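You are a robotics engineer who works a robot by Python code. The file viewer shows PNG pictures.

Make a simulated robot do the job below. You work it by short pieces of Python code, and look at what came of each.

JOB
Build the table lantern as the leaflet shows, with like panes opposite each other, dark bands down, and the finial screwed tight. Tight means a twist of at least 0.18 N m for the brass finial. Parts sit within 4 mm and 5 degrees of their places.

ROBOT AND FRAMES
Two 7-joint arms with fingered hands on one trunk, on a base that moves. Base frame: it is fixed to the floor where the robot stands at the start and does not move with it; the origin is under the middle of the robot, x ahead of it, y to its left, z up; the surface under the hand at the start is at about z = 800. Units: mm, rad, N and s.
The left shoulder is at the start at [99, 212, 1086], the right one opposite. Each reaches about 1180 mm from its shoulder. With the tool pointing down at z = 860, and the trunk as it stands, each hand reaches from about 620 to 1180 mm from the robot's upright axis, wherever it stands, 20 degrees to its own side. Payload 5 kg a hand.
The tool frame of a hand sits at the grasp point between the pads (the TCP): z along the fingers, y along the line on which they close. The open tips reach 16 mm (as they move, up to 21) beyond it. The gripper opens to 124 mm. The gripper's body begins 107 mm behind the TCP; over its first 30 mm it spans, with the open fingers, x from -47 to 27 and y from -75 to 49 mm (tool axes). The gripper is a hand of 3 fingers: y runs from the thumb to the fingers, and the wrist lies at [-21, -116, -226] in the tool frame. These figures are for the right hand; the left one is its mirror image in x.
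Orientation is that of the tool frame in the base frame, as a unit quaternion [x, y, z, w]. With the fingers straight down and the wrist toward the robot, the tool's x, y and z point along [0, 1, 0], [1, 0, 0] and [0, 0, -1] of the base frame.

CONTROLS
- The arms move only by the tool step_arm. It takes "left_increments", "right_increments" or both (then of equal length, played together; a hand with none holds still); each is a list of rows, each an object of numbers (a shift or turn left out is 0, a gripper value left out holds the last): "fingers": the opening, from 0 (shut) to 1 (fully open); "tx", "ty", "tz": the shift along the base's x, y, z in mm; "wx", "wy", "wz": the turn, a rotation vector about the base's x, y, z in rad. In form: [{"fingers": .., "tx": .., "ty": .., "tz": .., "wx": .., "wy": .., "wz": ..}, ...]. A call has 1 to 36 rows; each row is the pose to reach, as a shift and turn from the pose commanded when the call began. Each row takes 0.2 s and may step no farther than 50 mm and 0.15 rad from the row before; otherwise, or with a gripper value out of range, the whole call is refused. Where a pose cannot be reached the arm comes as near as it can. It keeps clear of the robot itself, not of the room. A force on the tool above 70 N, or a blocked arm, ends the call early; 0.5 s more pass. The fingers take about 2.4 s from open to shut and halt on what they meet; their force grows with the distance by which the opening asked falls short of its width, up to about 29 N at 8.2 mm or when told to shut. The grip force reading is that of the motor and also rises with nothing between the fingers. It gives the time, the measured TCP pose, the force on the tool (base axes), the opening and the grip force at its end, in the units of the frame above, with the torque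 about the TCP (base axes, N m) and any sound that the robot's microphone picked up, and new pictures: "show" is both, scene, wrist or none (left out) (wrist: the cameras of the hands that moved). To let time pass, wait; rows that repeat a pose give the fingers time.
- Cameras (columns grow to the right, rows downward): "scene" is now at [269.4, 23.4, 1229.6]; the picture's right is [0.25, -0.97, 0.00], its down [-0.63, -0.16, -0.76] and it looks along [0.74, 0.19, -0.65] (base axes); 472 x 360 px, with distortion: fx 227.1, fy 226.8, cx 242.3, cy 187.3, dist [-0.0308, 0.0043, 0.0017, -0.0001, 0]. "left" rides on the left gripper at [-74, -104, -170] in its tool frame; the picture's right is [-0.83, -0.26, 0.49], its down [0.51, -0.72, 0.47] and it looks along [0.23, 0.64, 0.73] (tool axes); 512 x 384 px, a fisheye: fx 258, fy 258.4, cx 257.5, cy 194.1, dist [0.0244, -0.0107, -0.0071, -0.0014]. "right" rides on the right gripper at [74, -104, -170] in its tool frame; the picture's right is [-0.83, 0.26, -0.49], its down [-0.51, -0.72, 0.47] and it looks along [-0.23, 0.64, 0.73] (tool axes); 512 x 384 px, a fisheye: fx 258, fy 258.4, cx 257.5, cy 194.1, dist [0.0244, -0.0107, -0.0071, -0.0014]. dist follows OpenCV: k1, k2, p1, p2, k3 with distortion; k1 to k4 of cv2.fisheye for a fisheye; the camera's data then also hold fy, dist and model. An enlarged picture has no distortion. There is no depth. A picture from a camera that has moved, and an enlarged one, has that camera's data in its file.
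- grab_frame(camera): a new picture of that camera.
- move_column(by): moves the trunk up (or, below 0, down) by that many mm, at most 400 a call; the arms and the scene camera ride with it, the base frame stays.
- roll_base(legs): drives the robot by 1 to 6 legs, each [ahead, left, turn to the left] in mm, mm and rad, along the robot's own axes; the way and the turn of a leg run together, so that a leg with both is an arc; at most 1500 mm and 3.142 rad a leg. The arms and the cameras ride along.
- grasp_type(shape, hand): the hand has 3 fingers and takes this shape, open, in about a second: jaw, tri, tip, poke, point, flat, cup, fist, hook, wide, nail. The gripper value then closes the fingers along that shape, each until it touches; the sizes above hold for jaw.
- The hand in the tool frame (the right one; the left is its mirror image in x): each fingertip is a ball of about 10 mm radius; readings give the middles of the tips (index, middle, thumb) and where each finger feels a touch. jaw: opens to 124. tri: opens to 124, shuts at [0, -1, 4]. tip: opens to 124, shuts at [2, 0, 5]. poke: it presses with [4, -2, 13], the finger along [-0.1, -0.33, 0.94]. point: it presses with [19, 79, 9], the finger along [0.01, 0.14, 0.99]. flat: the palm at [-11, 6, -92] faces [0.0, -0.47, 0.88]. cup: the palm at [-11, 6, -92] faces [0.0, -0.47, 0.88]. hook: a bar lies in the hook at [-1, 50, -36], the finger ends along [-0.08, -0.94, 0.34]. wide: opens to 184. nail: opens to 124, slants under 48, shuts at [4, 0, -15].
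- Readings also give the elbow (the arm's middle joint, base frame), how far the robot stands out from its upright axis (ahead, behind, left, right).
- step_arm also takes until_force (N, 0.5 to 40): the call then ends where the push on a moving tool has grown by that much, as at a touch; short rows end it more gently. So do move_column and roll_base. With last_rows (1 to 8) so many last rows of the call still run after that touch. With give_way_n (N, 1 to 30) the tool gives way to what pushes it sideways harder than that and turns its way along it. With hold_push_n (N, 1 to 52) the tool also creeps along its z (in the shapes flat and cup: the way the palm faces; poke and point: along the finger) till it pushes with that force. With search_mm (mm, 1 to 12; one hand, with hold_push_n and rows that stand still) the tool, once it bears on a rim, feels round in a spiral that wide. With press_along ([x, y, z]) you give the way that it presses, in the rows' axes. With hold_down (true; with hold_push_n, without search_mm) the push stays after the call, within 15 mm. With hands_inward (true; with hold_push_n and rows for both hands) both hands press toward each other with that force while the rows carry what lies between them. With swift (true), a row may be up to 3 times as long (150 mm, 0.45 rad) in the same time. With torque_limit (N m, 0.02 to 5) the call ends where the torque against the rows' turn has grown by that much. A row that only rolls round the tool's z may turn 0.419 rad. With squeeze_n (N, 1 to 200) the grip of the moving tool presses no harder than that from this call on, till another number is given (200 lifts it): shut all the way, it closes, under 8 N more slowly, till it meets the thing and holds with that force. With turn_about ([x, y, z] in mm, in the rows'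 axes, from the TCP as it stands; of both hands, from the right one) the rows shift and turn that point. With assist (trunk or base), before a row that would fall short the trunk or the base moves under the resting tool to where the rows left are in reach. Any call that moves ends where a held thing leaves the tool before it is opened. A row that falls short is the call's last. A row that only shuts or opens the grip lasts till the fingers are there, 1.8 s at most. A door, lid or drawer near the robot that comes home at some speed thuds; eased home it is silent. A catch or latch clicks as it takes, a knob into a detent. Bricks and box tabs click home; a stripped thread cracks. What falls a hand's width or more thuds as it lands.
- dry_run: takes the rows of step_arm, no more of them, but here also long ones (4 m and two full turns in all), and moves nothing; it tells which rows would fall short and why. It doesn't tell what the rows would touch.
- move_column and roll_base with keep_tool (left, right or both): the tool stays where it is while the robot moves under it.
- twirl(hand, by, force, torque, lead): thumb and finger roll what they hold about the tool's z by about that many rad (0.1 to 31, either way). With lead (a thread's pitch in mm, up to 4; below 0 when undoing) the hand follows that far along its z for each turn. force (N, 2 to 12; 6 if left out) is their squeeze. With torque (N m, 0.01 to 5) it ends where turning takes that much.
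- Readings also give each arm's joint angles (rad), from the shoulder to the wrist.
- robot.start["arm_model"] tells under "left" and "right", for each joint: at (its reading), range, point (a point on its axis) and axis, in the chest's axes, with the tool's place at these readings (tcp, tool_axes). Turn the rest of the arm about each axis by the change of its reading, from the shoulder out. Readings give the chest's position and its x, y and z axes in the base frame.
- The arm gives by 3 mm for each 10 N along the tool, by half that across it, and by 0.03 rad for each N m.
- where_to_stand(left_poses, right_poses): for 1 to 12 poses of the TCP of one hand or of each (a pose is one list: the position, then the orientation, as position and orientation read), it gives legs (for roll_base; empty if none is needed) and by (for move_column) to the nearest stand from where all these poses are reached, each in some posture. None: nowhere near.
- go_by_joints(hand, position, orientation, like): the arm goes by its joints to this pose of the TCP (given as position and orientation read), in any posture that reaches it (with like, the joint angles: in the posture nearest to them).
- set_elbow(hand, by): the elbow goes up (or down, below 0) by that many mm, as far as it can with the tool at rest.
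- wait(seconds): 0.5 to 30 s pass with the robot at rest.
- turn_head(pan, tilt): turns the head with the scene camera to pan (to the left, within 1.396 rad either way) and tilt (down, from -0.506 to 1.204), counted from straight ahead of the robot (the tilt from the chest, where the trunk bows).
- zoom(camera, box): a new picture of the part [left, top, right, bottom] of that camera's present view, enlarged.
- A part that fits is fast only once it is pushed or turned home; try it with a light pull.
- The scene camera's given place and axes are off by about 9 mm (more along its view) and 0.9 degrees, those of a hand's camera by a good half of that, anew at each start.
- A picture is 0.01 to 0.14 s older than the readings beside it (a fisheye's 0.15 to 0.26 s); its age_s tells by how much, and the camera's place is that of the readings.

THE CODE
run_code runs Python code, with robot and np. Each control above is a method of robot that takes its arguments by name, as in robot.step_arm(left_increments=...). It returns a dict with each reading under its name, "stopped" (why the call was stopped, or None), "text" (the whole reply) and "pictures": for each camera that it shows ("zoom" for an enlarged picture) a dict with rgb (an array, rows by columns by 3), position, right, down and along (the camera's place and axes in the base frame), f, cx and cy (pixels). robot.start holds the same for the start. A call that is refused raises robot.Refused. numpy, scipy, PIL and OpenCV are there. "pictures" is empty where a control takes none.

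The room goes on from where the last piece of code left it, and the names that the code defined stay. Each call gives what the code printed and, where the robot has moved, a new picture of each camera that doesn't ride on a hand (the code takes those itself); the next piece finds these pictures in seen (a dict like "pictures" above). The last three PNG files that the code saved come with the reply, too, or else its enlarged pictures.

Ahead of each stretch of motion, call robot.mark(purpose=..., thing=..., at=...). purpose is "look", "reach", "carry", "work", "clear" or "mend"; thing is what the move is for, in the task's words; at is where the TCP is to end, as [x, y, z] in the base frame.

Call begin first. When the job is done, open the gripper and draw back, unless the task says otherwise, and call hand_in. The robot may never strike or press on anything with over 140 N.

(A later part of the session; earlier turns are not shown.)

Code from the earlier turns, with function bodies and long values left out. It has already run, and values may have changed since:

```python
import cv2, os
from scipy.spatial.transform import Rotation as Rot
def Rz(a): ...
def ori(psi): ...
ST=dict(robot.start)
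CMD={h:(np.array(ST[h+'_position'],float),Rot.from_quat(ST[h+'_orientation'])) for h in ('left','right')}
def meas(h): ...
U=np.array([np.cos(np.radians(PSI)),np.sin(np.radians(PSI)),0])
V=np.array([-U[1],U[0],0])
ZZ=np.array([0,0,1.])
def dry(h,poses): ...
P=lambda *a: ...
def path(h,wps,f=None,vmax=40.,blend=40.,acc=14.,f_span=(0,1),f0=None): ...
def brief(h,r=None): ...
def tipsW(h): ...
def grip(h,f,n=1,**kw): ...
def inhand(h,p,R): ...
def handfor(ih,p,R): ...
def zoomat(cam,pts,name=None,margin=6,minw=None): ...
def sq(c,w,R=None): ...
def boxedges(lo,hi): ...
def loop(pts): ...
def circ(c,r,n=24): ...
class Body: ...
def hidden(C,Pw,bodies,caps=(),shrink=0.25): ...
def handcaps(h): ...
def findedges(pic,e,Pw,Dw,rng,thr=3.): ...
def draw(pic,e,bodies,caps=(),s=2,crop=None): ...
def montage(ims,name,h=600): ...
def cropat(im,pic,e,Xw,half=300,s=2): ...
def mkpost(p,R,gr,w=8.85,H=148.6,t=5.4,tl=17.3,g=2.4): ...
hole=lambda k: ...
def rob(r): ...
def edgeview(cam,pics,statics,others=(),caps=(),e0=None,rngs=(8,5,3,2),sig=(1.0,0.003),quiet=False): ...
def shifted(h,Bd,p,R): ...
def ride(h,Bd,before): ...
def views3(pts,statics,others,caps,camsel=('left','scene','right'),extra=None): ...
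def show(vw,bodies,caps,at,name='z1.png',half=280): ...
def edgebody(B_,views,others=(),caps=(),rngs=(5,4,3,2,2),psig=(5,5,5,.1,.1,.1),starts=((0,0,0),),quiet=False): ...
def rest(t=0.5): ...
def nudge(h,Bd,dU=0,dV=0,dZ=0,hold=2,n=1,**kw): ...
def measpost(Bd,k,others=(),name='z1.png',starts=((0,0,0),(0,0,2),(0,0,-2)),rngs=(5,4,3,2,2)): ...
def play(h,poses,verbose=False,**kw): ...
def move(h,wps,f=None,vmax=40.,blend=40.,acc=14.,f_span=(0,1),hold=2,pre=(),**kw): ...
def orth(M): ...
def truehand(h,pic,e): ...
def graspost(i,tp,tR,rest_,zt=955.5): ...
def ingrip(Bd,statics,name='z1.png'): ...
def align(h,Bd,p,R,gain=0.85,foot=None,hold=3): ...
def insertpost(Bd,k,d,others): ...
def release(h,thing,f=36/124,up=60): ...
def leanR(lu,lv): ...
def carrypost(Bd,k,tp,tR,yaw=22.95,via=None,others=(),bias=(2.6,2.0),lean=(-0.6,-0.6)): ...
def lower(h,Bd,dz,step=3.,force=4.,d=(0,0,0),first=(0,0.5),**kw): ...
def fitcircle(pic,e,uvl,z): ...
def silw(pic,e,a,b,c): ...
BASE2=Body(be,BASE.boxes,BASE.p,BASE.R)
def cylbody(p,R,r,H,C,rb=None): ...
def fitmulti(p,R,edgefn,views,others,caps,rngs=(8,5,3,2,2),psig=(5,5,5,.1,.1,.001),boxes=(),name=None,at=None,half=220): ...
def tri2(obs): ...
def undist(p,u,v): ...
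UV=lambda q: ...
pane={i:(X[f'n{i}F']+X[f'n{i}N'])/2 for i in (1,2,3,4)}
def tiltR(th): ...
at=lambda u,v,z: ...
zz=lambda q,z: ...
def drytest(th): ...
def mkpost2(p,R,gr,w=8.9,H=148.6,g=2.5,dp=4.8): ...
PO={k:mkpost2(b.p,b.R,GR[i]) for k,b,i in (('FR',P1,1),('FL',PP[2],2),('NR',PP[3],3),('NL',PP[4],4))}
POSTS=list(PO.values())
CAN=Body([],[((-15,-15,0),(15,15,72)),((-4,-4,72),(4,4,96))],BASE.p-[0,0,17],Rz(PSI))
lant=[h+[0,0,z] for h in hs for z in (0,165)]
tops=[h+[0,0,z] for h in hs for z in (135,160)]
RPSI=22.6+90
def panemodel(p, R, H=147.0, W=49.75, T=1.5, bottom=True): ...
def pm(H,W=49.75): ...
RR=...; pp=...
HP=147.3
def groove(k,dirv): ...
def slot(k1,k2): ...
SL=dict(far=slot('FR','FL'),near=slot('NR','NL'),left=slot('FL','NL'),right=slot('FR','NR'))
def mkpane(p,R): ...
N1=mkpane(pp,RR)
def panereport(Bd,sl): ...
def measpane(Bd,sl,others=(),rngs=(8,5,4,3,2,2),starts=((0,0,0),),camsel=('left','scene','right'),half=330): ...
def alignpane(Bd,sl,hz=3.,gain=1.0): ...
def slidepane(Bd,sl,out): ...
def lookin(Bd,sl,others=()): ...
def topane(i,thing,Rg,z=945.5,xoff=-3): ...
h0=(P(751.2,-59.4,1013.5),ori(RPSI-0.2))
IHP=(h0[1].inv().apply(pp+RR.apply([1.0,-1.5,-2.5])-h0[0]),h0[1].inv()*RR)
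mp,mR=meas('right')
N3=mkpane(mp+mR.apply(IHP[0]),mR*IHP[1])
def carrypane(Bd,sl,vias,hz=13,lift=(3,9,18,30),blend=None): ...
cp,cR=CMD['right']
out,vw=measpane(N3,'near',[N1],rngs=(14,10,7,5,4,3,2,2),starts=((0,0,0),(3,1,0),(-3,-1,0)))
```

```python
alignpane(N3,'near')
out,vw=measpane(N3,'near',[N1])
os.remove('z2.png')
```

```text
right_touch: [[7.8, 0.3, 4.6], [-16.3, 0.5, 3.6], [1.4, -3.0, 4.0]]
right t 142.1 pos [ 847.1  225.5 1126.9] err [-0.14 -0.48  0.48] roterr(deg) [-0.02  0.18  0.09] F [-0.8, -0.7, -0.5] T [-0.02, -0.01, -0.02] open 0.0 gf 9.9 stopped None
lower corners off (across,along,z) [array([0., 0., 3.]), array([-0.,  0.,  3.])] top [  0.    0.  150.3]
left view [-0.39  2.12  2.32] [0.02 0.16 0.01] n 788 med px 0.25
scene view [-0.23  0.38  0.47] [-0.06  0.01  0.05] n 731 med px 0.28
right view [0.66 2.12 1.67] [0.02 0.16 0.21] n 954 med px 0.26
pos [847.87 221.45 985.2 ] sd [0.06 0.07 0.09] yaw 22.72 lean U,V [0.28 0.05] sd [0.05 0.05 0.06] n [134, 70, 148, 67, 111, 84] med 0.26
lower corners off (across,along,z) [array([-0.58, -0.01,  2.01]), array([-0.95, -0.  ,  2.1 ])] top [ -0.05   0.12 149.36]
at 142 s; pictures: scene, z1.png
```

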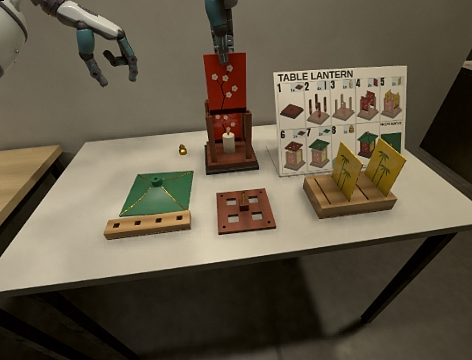

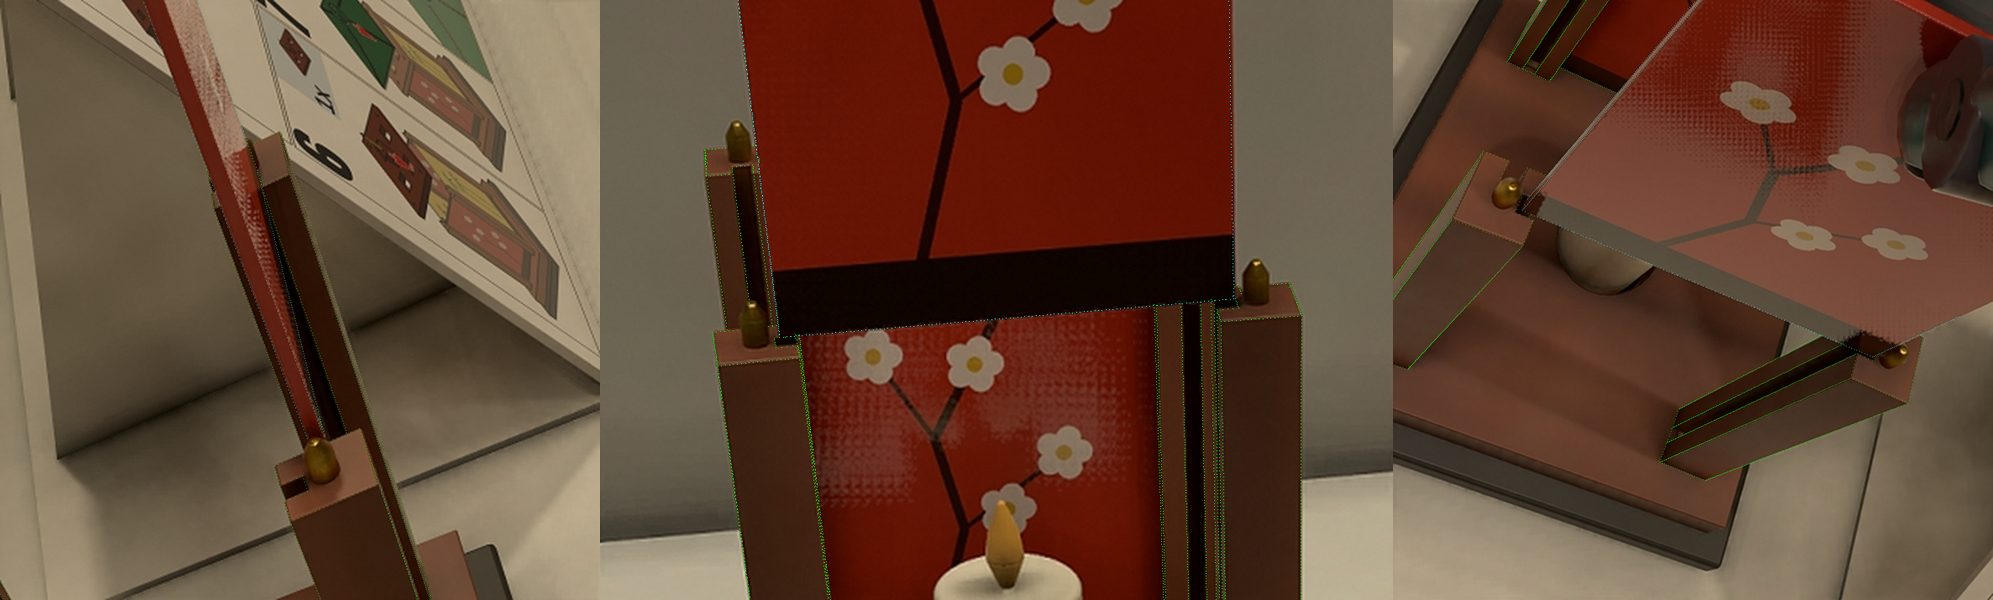

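```python
IHP=inhand('right',N3.p,N3.R)
slidepane(N3,'near',out)
vw=lookin(N3,'near',[N1])
```

```text
right_touch: [[8.0, -1.0, 3.5], [-16.5, 0.8, 4.0], [0.7, -2.7, 3.8]]
right t 149.8 pos [846.8 226.3 975.5] err [-1.08  0.05  0.06] roterr(deg) [-0.08  0.09  0.09] F [-0.8, 0.4, 0.1] T [-0.02, 0.01, -0.04] open 0.2 gf 9.6 stopped stopped in row 35 (right hand): the force on the tool changed by as much as was asked; the commanded pose now lies on the row's line, as far along as the tool got
down 150.98655805942917 of 150.75683029959686
right t 150.3 pos [846.8 226.2 975.5] err [-1.08 -0.05  0.06] roterr(deg) [-0.08  0.09  0.09] F [-1.3, 0.2, 0.0] T [0.02, -0.01, 0.0] open 0.2 gf 10.1 stopped None
left view [-0.3   2.54  1.93] [0.05 0.13 0.03] n 697 med px 0.25
scene view [-0.09  0.23  0.84] [-0.06  0.01  0.03] n 551 med px 0.27
at 150 s; pictures: scene, z1.png
```

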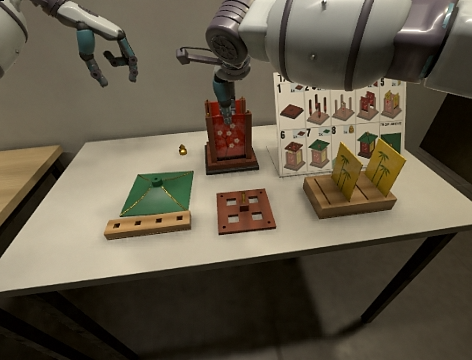

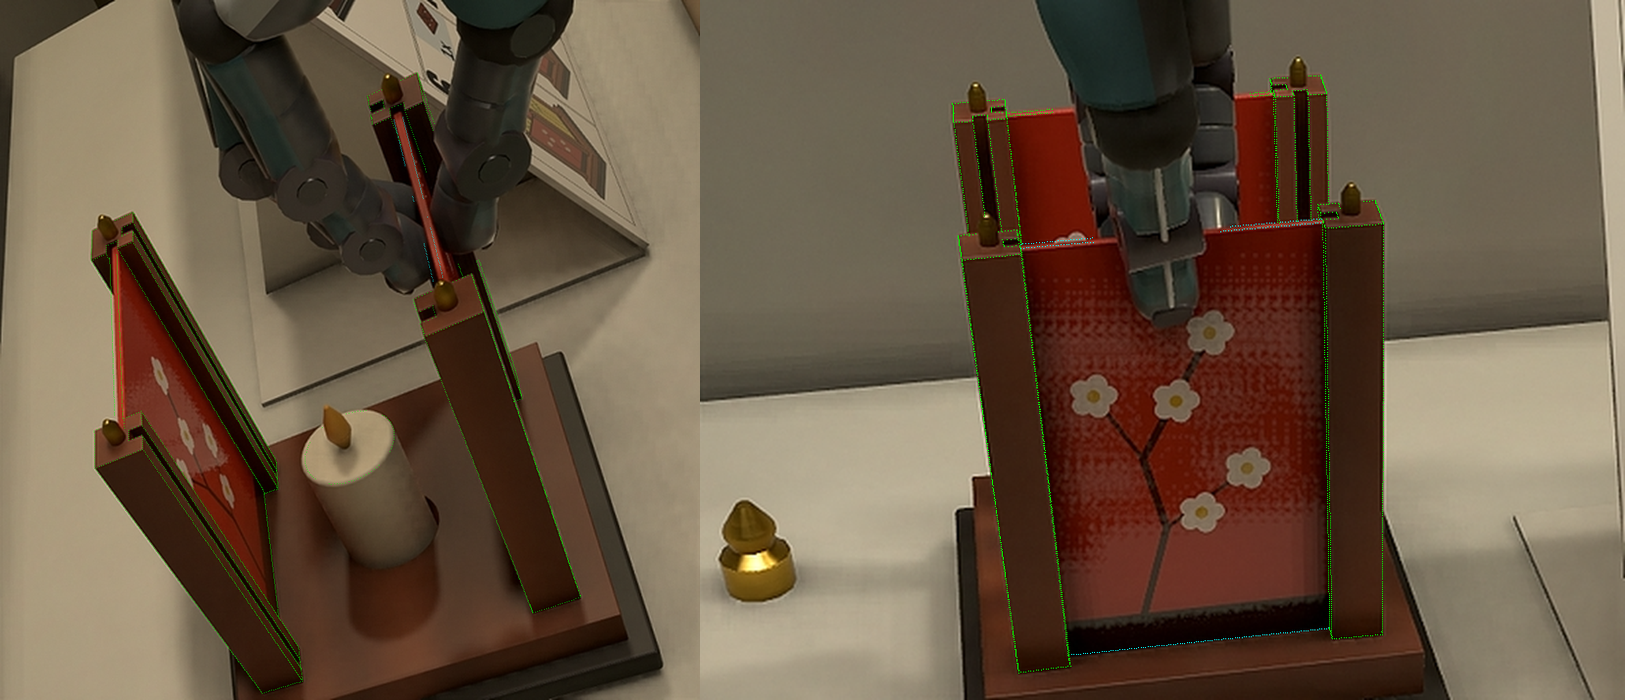

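```python
TR=Rot.from_rotvec(-np.radians(18)*V)*ori(RPSI)
topane(2,'yellow pane',TR,z=943.5)
print(ST['right_joint angles'])
```

```text
every row is in reach
right t 151.8 pos [846.9 226.1 975.4] err [-0.98 -0.15 -0.04] roterr(deg) [-0.02  0.18  0.09] F [-0.2, -0.4, 0.3] T [0.0, 0.01, -0.02] open 20.1 gf 0.0 stopped None
right t 156.2 pos [ 768.3 -102.1  943.2] err [0.24 1.59 0.85] roterr(deg) [ 0.06  0.05 -0.06] F [0.0, 0.0, -0.2] T [-0.02, -0.02, -0.02] open 16.4 gf 0.1 stopped None
[array([-262.42, -249.57,  935.94]), array([-239.47, -249.82,  942.65]), array([-254.08, -285.03,  940.92])] [-251.82 -268.92  953.77]
[2.114, 0.796, -1.278, 1.667, 1.995, -1.265, -1.229]
at 156 s; pictures: scene, z1.png
```

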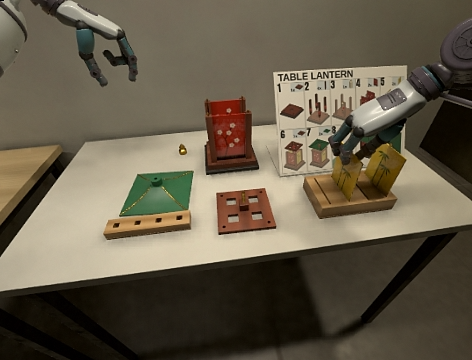

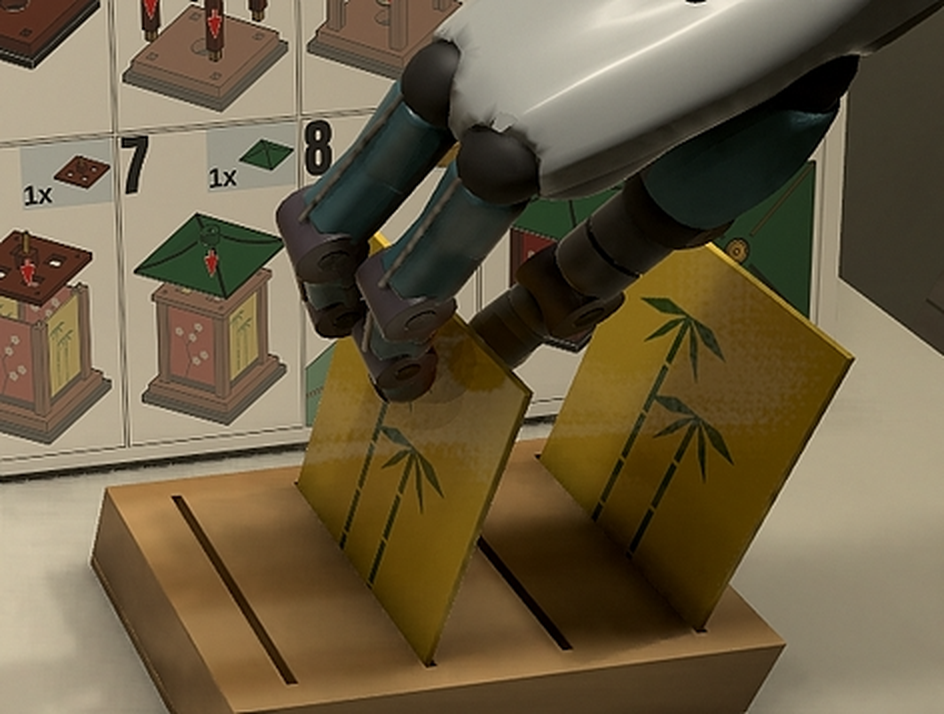

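```python
def remeasure(others):
    caps=handcaps('right')+handcaps('left');vw=[]
    for cam in ('left','scene'):
        pics=[zoomat(cam,lant,margin=4),zoomat(cam,tops,margin=4)]
        e=edgeview(cam,pics,[BASE2]+POSTS,[CAN]+list(others),caps,sig=(1.5,0.003) if cam!='scene' else (0.5,0.001));vw+=[(p,e) for p in pics]
    for k,b in PO.items():
        print(k,end=' ');edgebody(b,vw,[x for x in POSTS if x is not b]+[CAN]+list(others),caps,rngs=(4,3,2,2),psig=(1,1,.3,.01,.01,.05));print('   top',UV(b.p+b.R.apply([0,0,148.6])))
    SL.update(far=slot('FR','FL'),near=slot('NR','NL'),left=slot('FL','NL'),right=slot('FR','NR'))
    for k,(c,y) in SL.items(): print(k,UV(c),round(y%360,2))
    return vw
for b,s in ((N1,'far'),(N3,'near')): b.p=zz(SL[s][0],834.4);b.R=Rz(SL[s][1])
vw=remeasure([N1,N3])
DEL=IHP[1]*(ori(RPSI).inv()*Rz(RPSI)).inv();print(np.degrees(DEL.as_rotvec()),IHP[0])
def heldpane(i):
    mp,mR=meas('right');gp=P(0,-1,4)
    pn=mR.inv().apply(pane[i]-[0,0,HP]-mp);top=mR.inv().apply(pane[i]-mp);pn[1]+=-1.0-top[1]
    return mkpane(mp+mR.apply(gp+DEL.apply(pn-gp))-[0,0,1.5],mR*DEL*mR.inv()*Rz(RPSI))
grip('right',0.0,3,squeeze_n=10);print(ST['right_fingertips'])
N2=heldpane(2)
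robot.mark(purpose='carry',thing='yellow pane',at=at(0,55,972).tolist())
cp,cR=CMD['right']
carrypane(N2,'left',[(zz(cp+20*V,1120),0.2),(at(-150,-130,1152),0.7)],hz=14,blend=[90,60],lift=(3,9,18,30,45))
out,vw=measpane(N2,'left',[N1,N3],rngs=(14,10,7,5,4,3,2,2),starts=((0,0,0),(-1,3,0),(1,-3,0)))
```

```text
left view [-0.49  2.48  1.94] [0.04 0.15 0.06] n 1236 med px 0.25
scene view [-0.14  0.21  1.06] [-0.05  0.01  0.04] n 849 med px 0.27
FR pos [971.51 214.04 834.42] sd [0.22 0.29 0.09] yaw 20.44 lean U,V [ 0.01 -0.17] sd [0.12 0.1  0.3 ] n [203, 203, 83, 83] med 0.25
   top [ 55.   -55.33 983.02]
FL pos [928.61 315.48 834.49] sd [0.25 0.27 0.09] yaw 22.93 lean U,V [ 0.01 -0.17] sd [0.11 0.11 0.41] n [200, 65, 82, 82] med 0.25
   top [ 54.97  54.83 983.09]
NR pos [869.96 171.03 834.6 ] sd [0.14 0.2  0.09] yaw 20.98 lean U,V [-0.05 -0.03] sd [0.09 0.07 0.32] n [140, 123, 138, 65] med 0.26
   top [-55.42 -55.06 983.2 ]
NL pos [827.   272.46 834.59] sd [0.12 0.13 0.09] yaw 114.8 lean U,V [-0.06 -0.05] sd [0.06 0.06 0.27] n [145, 72, 174, 70] med 0.25
   top [-55.54  55.03 983.19]
far [ 55.11  -0.25 983.06] 23.07
near [-55.28  -0.02 983.19] 22.98
left [ -0.29  55.03 983.14] 112.67
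right [ -0.21 -55.17 983.11] 113.01
[ 4.15 -0.02 -2.27] [ -4.16 -10.27 141.32]
right_touch: [[7.2, -0.2, 5.0], [-16.1, 0.5, 5.5], [0.2, -2.9, 2.5]]
right t 158.0 pos [ 768.3 -102.   943. ] err [0.24 1.69 0.65] roterr(deg) [ 0.19  0.07 -0.15] F [0.1, 1.4, 0.6] T [0.03, 0.0, -0.02] open 0.1 gf 10.8 stopped None
[[9.1, 8.5, 5.9], [-16.0, 9.0, 4.7], [-0.2, -11.1, 2.7]]
every row is in reach
[[-253.0, -281.0, 808.0], [-253.0, -281.0, 823.0], [-253.0, -281.0, 850.0], [-253.0, -275.0, 883.0], [-246.0, -257.0, 948.0], [-215.0, -215.0, 991.0], [-172.0, -163.0, 1006.0], [-128.0, -110.0, 1013.0], [-86.0, -56.0, 1012.0], [-44.0, -2.0, 1011.0], [-10.0, 42.0, 1009.0], [-0.0, 55.0, 997.0]]
right_touch: [[7.5, -0.1, 5.5], [-15.7, 1.2, 4.1], [0.2, -3.7, 4.5]]
right t 163.3 pos [ 874.8  295.7 1135.9] err [0.33 2.62 0.67] roterr(deg) [-0.09  0.2   0.27] F [0.2, -0.2, -0.9] T [-0.01, -0.01, 0.03] open 0.1 gf 9.9 stopped None
lower corners off (across,along,z) [array([ 2.04, -0.8 , 14.84]), array([ 2.51, -0.8 , 14.47])] top [  2.31  -1.35 161.96]
left view [-0.09  2.33  2.44] [ 0.08  0.11 -0.01] n 887 med px 0.25
scene view [0.06 0.39 0.24] [-0.07  0.01  0.02] n 484 med px 0.26
right view [0.09 1.97 1.24] [0.14 0.04 0.04] n 1027 med px 0.26
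pos [877.61 297.85 997.21] sd [0.08 0.07 0.08] yaw 111.77 lean U,V [ 0.19 -1.45] sd [0.06 0.06 0.08] n [137, 58, 143, 62, 106, 78] med 0.48
lower corners off (across,along,z) [array([ 4.62, -1.38, 14.25]), array([ 3.07, -1.37, 13.88])] top [  0.11  -1.88 161.32]
at 163 s; pictures: scene, z1.png, z2.png
```

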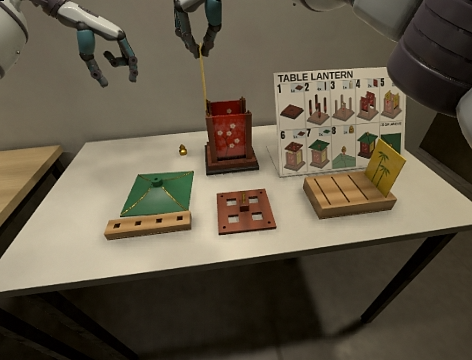

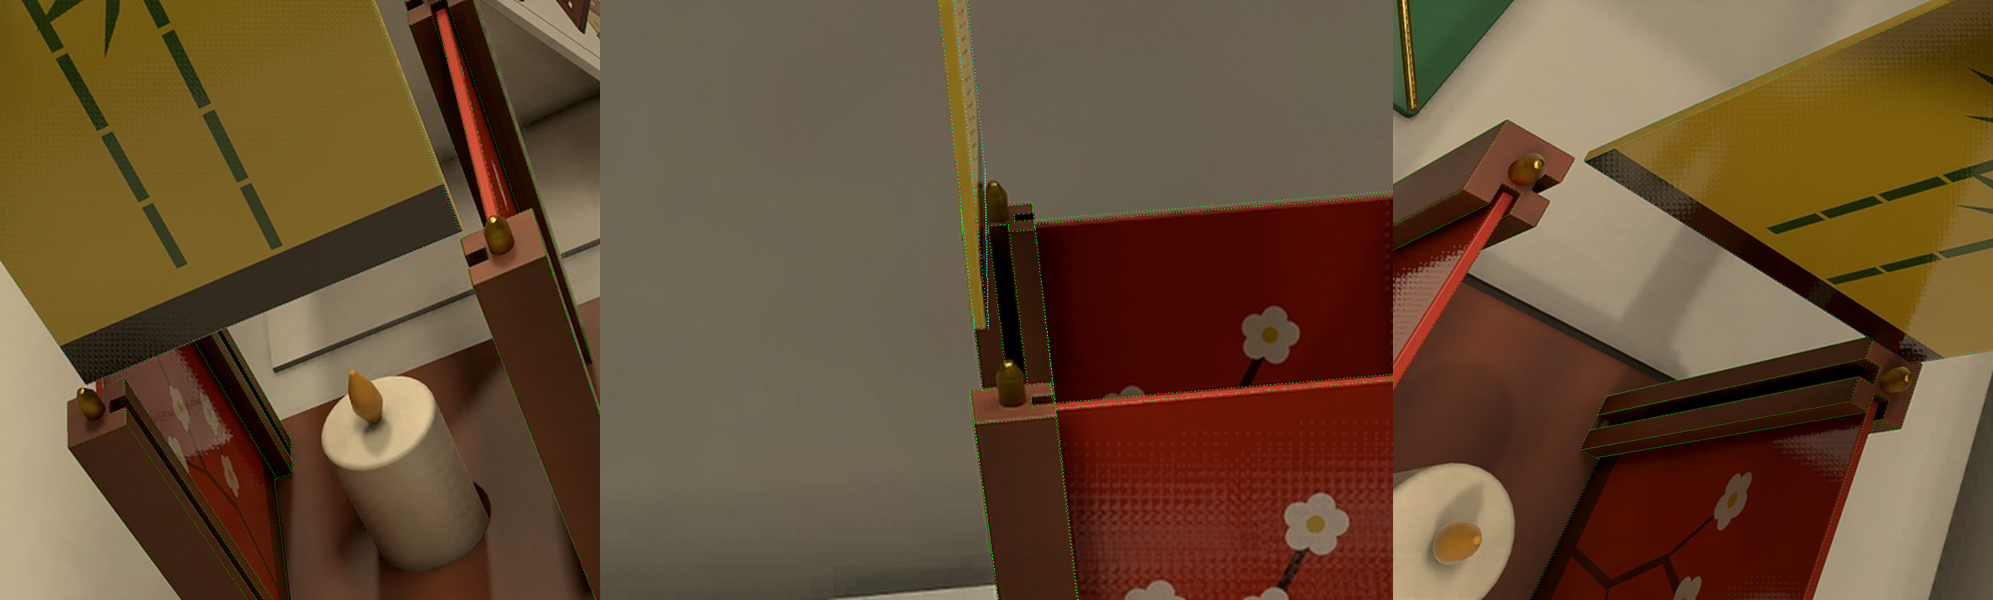

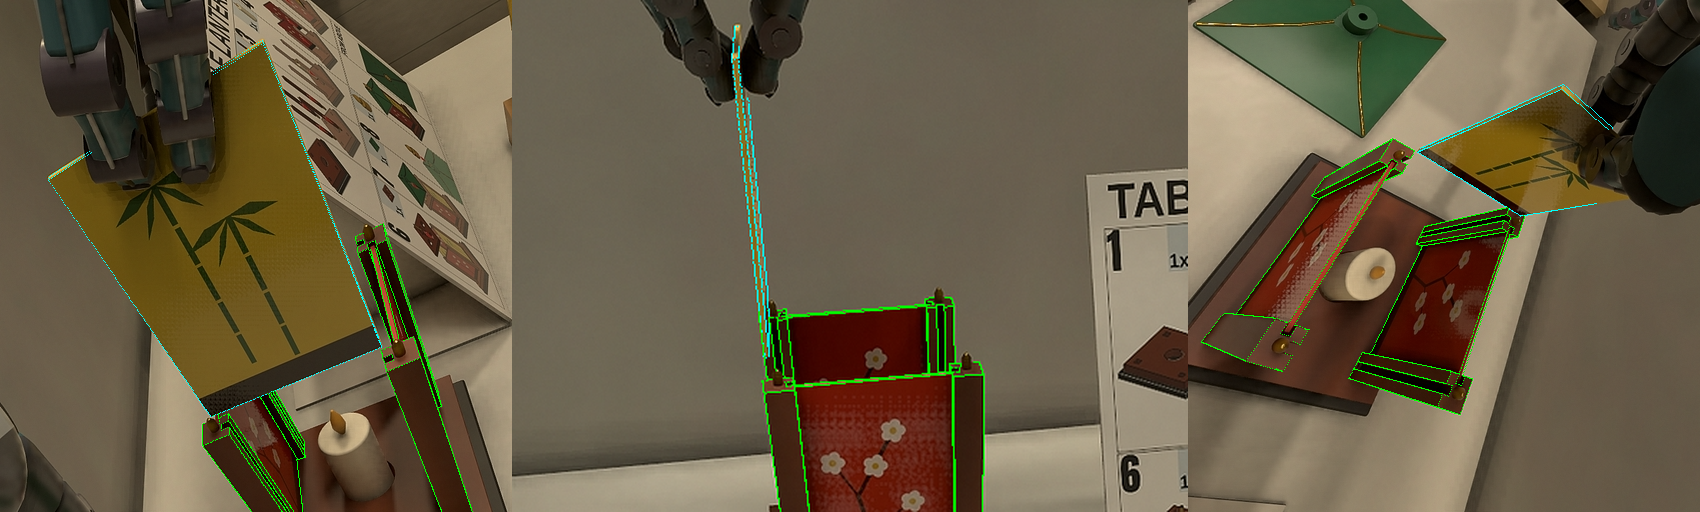

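```python
alignpane(N2,'left',hz=3.5)
out,vw=measpane(N2,'left',[N1,N3],starts=((0,0,0),(-0.4,1,0),(0.4,-1,0)))
os.remove('z2.png')
```

```text
right_touch: [[8.2, 0.5, 4.6], [-16.3, 0.9, 3.0], [-1.1, -3.1, 3.8]]
right t 164.8 pos [ 872.   291.4 1126. ] err [-0.88 -0.6   1.37] roterr(deg) [-0.12  0.31  0.07] F [-0.4, -0.3, 0.2] T [-0.03, 0.05, 0.01] open 0.1 gf 10.4 stopped None
lower corners off (across,along,z) [array([-0. ,  0. ,  3.5]), array([ 0. , -0. ,  3.5])] top [  0.    0.  150.8]
left view [-0.18  2.63  2.06] [ 0.06  0.12 -0.02] n 846 med px 0.28
scene view [0.04 0.36 0.3 ] [-0.07  0.01  0.03] n 483 med px 0.27
right view [0.99 1.36 2.42] [0.14 0.07 0.06] n 996 med px 0.26
pos [877.29 292.16 986.66] sd [0.07 0.06 0.07] yaw 112.76 lean U,V [ 0.04 -0.24] sd [0.06 0.05 0.07] n [137, 64, 131, 64, 111, 84] med 0.27
lower corners off (across,along,z) [array([-1.37,  1.11,  3.55]), array([-1.21,  1.11,  3.49])] top [ -1.92   1.02 150.82]
at 165 s; pictures: scene, z1.png
```

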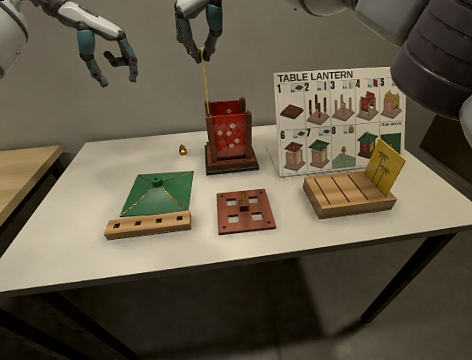

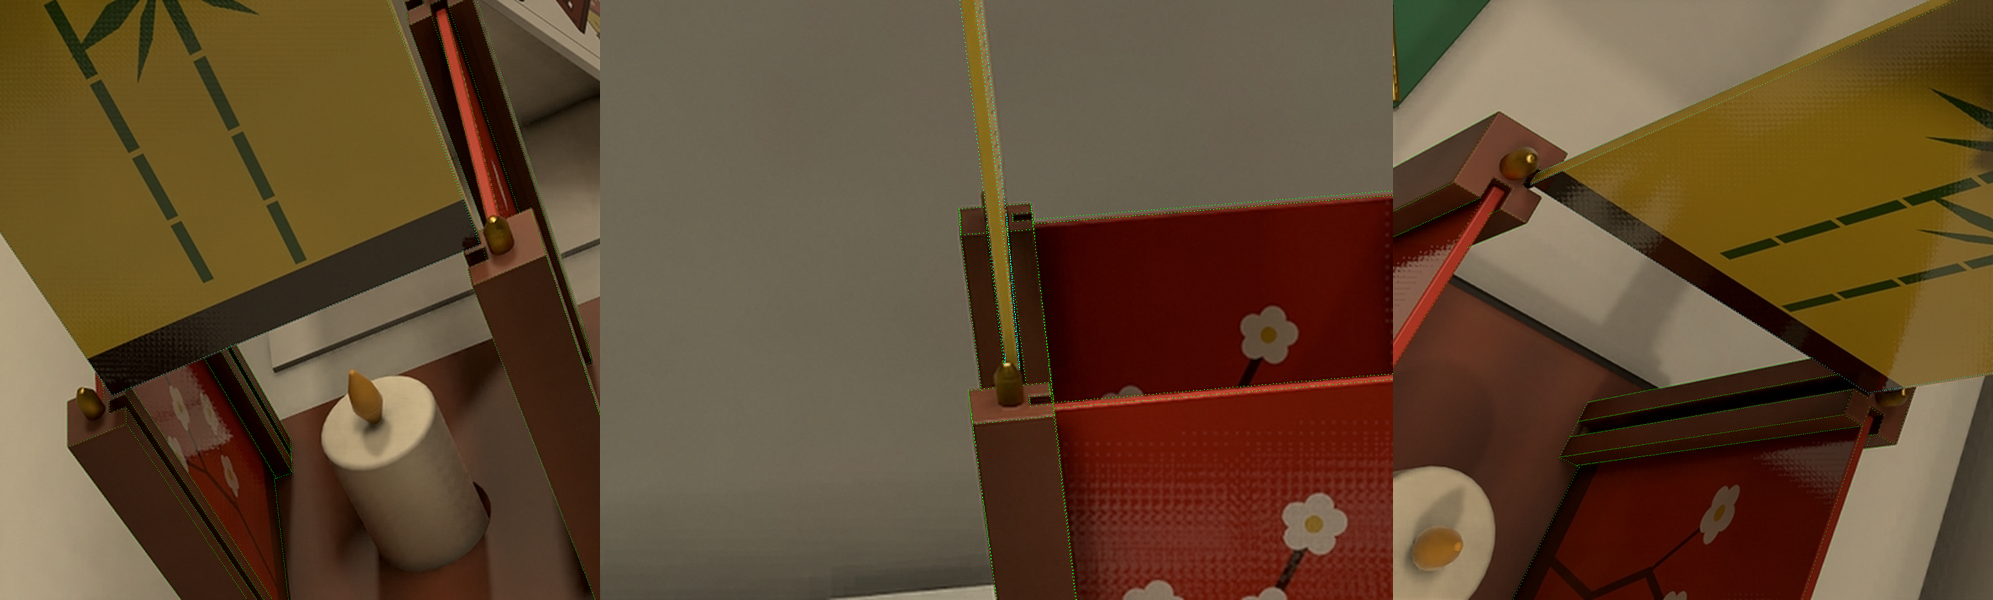

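```python
IHY=inhand('right',N2.p,N2.R)
slidepane(N2,'left',out)
vw=lookin(N2,'left',[N1,N3])
```

```text
right_touch: [[8.1, 0.3, 4.6], [-15.8, 1.1, 3.0], [0.7, -3.0, 3.1]]
right t 172.6 pos [872.8 293.6 972.3] err [-0.55  0.15  0.08] roterr(deg) [-0.12  0.31  0.07] F [1.5, 0.7, 0.5] T [0.03, 0.02, 0.0] open 1.0 gf 10.2 stopped stopped in row 35 (right hand): the force on the tool changed by as much as was asked; the commanded pose now lies on the row's line, as far along as the tool got
down 152.41040991227044 of 152.2198707355439
right t 173.1 pos [872.8 293.8 972.3] err [-0.55  0.35  0.08] roterr(deg) [-0.12  0.31  0.07] F [-0.6, -0.1, 0.6] T [-0.02, 0.02, 0.02] open 1.0 gf 10.0 stopped None
left view [-0.11  2.45  1.76] [0.02 0.12 0.02] n 494 med px 0.25
scene view [0.03 0.29 0.69] [-0.06  0.    0.02] n 508 med px 0.26
at 173 s; pictures: scene, z1.png
```

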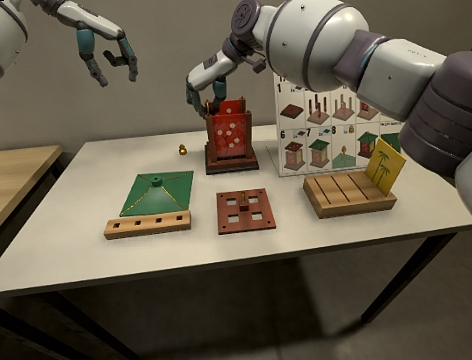

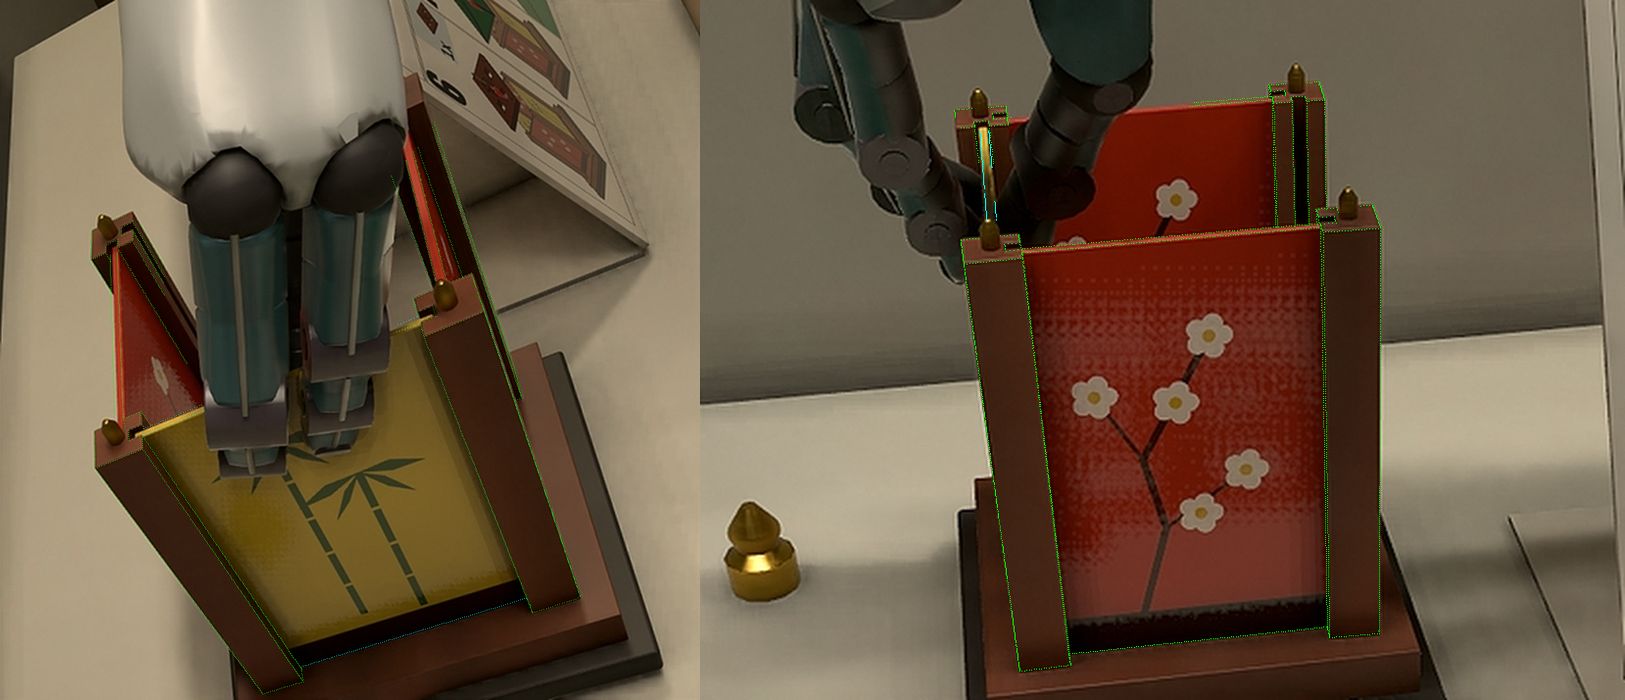

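```python
topane(4,'yellow pane',TR,z=943.5)
N2.p=zz(SL['left'][0],834.4);N2.R=Rz(SL['left'][1])
vw=remeasure([N1,N3,N2])
```

```text
every row is in reach
right t 174.5 pos [872.8 293.8 972.1] err [-0.55  0.35 -0.12] roterr(deg) [-0.12  0.31  0.07] F [-0.4, 0.1, -1.2] T [0.0, 0.0, -0.01] open 18.5 gf 0.1 stopped None
right t 179.4 pos [ 807.1 -195.   938.3] err [ 0.38  0.57 -4.05] roterr(deg) [ 0.3  -0.15  0.21] F [-0.3, 1.2, -0.3] T [0.02, 0.0, 0.0] open 16.2 gf 0.1 stopped None
[array([-262.78, -350.16,  931.71]), array([-238.98, -349.73,  937.78]), array([-254.06, -386.99,  934.3 ])] [-251.96 -368.6   953.74]
left view [-0.3   2.47  1.99] [0.03 0.13 0.02] n 998 med px 0.26
scene view [0.09 0.26 0.71] [-0.06 -0.    0.01] n 840 med px 0.27
FR pos [971.76 213.84 834.47] sd [0.37 0.44 0.1 ] yaw 21.06 lean U,V [-0.05 -0.05] sd [0.18 0.16 0.36] n [138, 138, 83, 83] med 0.25
   top [ 55.01 -55.31 983.07]
FL pos [928.48 315.52 834.53] sd [0.26 0.26 0.09] yaw 23.3 lean U,V [ 0.05 -0.18] sd [0.1  0.11 0.49] n [134, 48, 80, 80] med 0.25
   top [ 54.98  54.87 983.13]
NR pos [869.98 171.07 834.59] sd [0.14 0.2  0.09] yaw 21.08 lean U,V [-0.04 -0.04] sd [0.09 0.07 0.31] n [140, 125, 138, 65] med 0.26
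   top [-55.37 -55.07 983.19]
NL pos [826.96 272.49 834.6 ] sd [0.13 0.15 0.09] yaw 114.85 lean U,V [-0.06 -0.06] sd [0.07 0.06 0.29] n [145, 72, 170, 70] med 0.27
   top [-55.58  55.06 983.2 ]
far [ 55.11  -0.22 983.09] 23.0
near [-55.28  -0.   983.19] 23.01
left [ -0.31  55.05 983.17] 112.65
right [ -0.18 -55.19 983.13] 112.98
at 179 s; pictures: scene, z1.png
```

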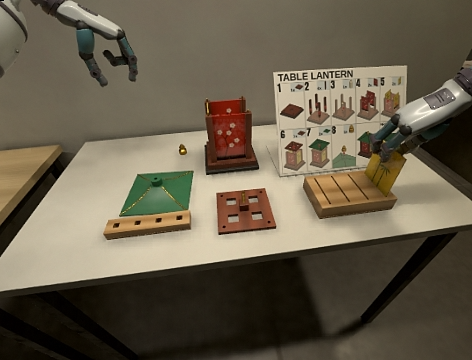

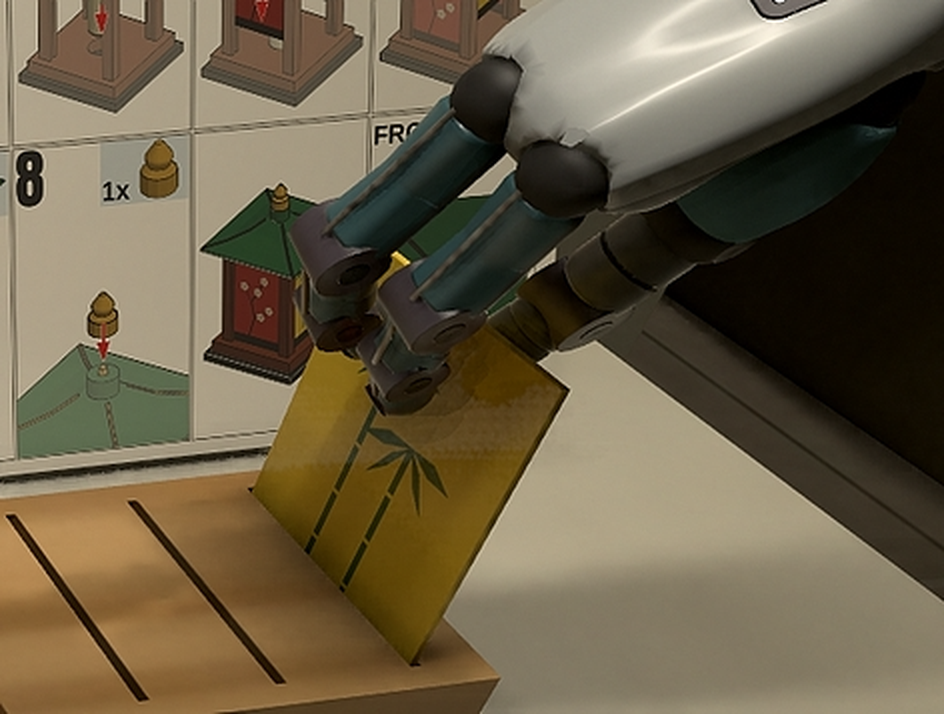

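```python
grip('right',0.0,3,squeeze_n=10);print(ST['right_fingertips'])
mp,mR=meas('right');N4=mkpane(mp+mR.apply(IHY[0])+[0,0,943.0-mp[2]],mR*IHY[1])
robot.mark(purpose='carry',thing='yellow pane',at=at(0,-55,970).tolist())
cp,cR=CMD['right']
carrypane(N4,'right',[(zz(cp+30*V,1115),0.2),(at(-160,-170,1150),0.7)],hz=15,blend=[90,60],lift=(3,9,18,30,45))
out,vw=measpane(N4,'right',[N1,N3,N2],rngs=(14,10,7,5,4,3,2,2),starts=((0,0,0),(-1,3,0),(1,-3,0)))
```

```text
right_touch: [[9.8, 1.7, 5.3], [-14.9, 1.7, 4.0], [-0.1, -0.3, 2.9]]
right t 181.0 pos [ 807.1 -194.9  938.3] err [ 0.38  0.67 -4.05] roterr(deg) [ 0.3  -0.15  0.21] F [-0.6, 0.9, 0.0] T [0.04, 0.03, -0.02] open 0.1 gf 9.8 stopped None
[[9.1, 9.5, 5.4], [-14.9, 9.8, 4.3], [0.2, -10.4, 2.8]]
every row is in reach
[[-251.0, -378.0, 811.0], [-251.0, -378.0, 826.0], [-251.0, -378.0, 853.0], [-251.0, -369.0, 887.0], [-244.0, -341.0, 952.0], [-218.0, -288.0, 991.0], [-184.0, -227.0, 1005.0], [-142.0, -169.0, 1013.0], [-88.0, -123.0, 1013.0], [-33.0, -81.0, 1011.0], [-2.0, -56.0, 1006.0]]
right_touch: [[8.3, 1.1, 4.9], [-15.3, 1.8, 4.2], [1.6, -2.6, 4.3]]
right t 186.2 pos [ 914.2  192.7 1130.6] err [-0.88  0.46 -2.17] roterr(deg) [-0.05 -0.07  0.2 ] F [-0.5, -0.2, -0.1] T [-0.02, 0.02, 0.0] open 0.1 gf 10.0 stopped None
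lower corners off (across,along,z) [array([ 0.44,  0.52, 12.8 ]), array([ 0.8 ,  0.52, 12.88])] top [  0.8    0.63 160.14]
left view [-0.17  1.26  3.13] [-0.01  0.08  0.02] n 767 med px 0.25
scene view [0.07 0.43 0.26] [-0.07  0.02  0.  ] n 466 med px 0.26
right view [0.48 1.2  1.49] [0.06 0.16 0.  ] n 768 med px 0.26
pos [919.79 193.08 997.38] sd [0.07 0.06 0.08] yaw 112.74 lean U,V [-0.3   0.47] sd [0.07 0.06 0.07] n [137, 60, 139, 61, 116, 79] med 0.27
lower corners off (across,along,z) [array([ 1.33,  0.63, 13.99]), array([ 0.91,  0.63, 14.52])] top [  2.32   1.4  161.55]
at 186 s; pictures: scene, z1.png, z2.png
```

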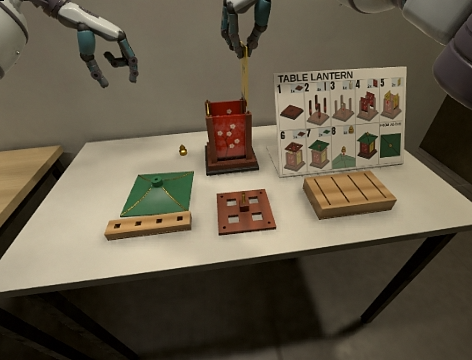

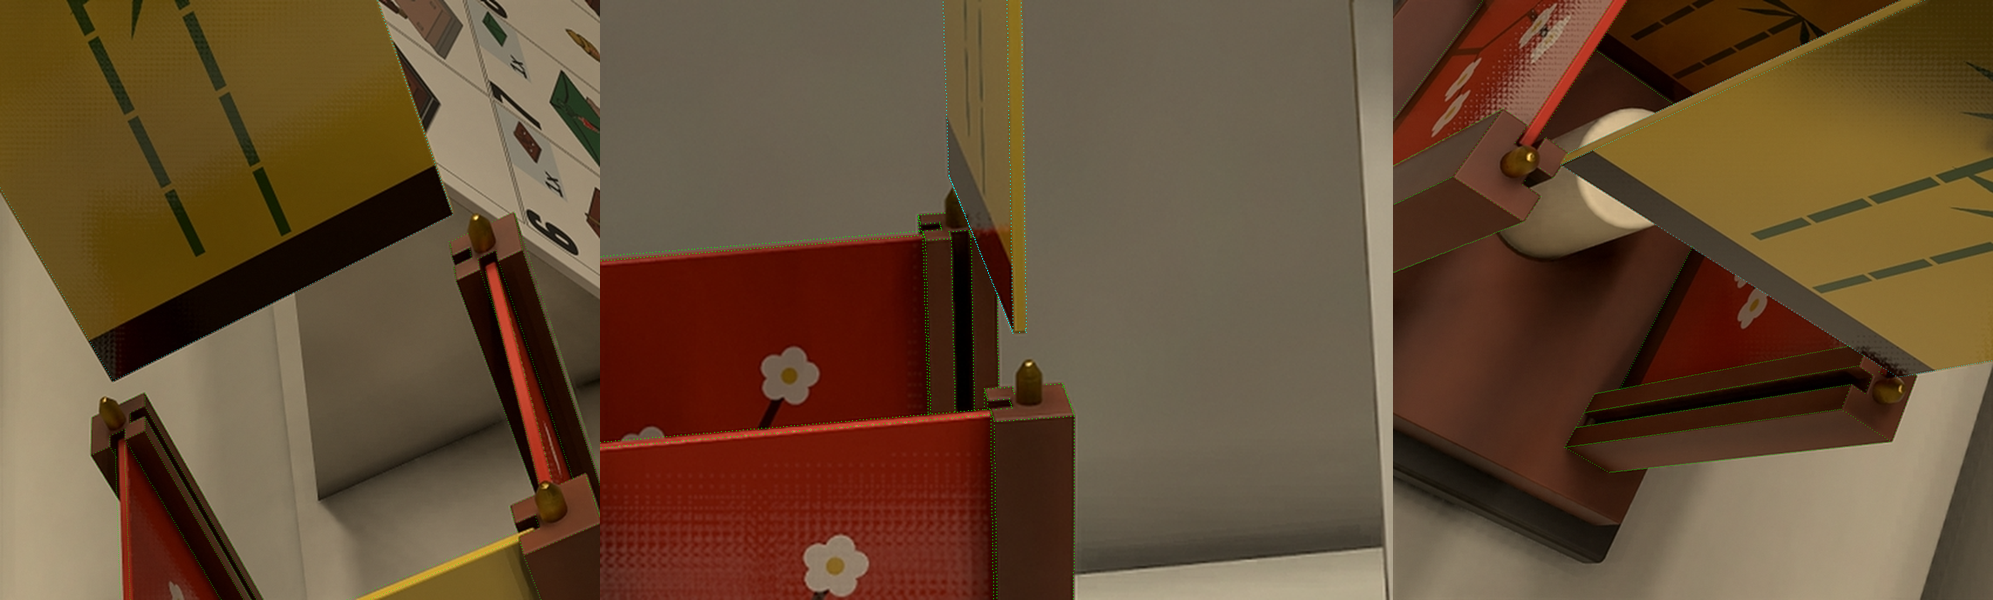

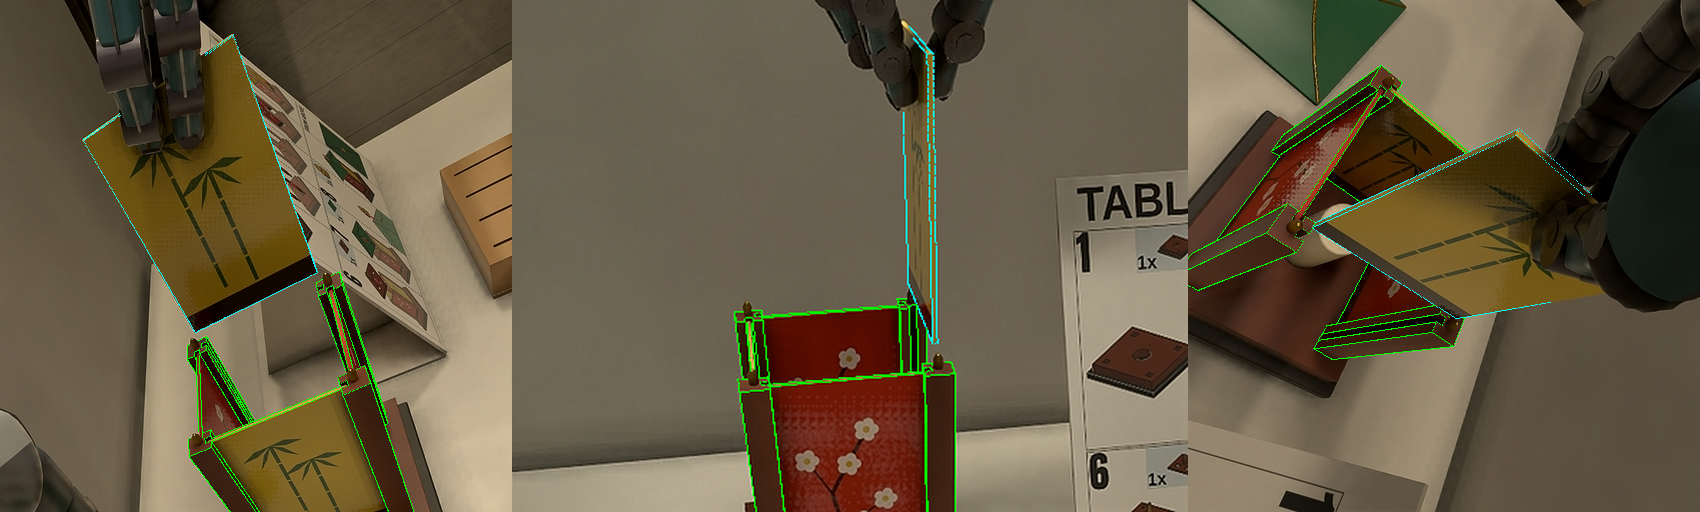

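```python
alignpane(N4,'right',hz=3.5,gain=0.8)
out,vw=measpane(N4,'right',[N1,N3,N2],starts=((0,0,0),(-0.4,1,0),(0.4,-1,0)))
os.remove('z2.png')
```

```text
right_touch: [[7.7, 0.6, 5.3], [-16.7, 1.6, 4.2], [0.1, -1.9, 2.8]]
right t 187.5 pos [ 916.9  191.  1120.1] err [-0.07  0.14 -1.95] roterr(deg) [-0.02  0.14 -0.07] F [1.2, -0.1, -0.7] T [0.01, 0.03, 0.0] open 0.1 gf 10.3 stopped None
lower corners off (across,along,z) [array([0. , 0. , 3.5]), array([-0. , -0. ,  3.5])] top [  0.    0.  150.8]
left view [-0.1   1.44  3.54] [-0.02  0.07 -0.01] n 748 med px 0.26
scene view [0.06 0.38 0.28] [-0.07  0.02 -0.  ] n 456 med px 0.25
right view [-0.79  1.51  1.78] [0.09 0.17 0.02] n 739 med px 0.25
pos [917.85 190.21 987.24] sd [0.08 0.07 0.08] yaw 112.95 lean U,V [ 1.66 -0.07] sd [0.07 0.06 0.07] n [136, 65, 139, 63, 114, 83] med 0.48
lower corners off (across,along,z) [array([-0.73,  3.51,  5.55]), array([-0.78,  3.55,  2.67])] top [ -0.96  -0.73 151.35]
at 188 s; pictures: scene, z1.png
```

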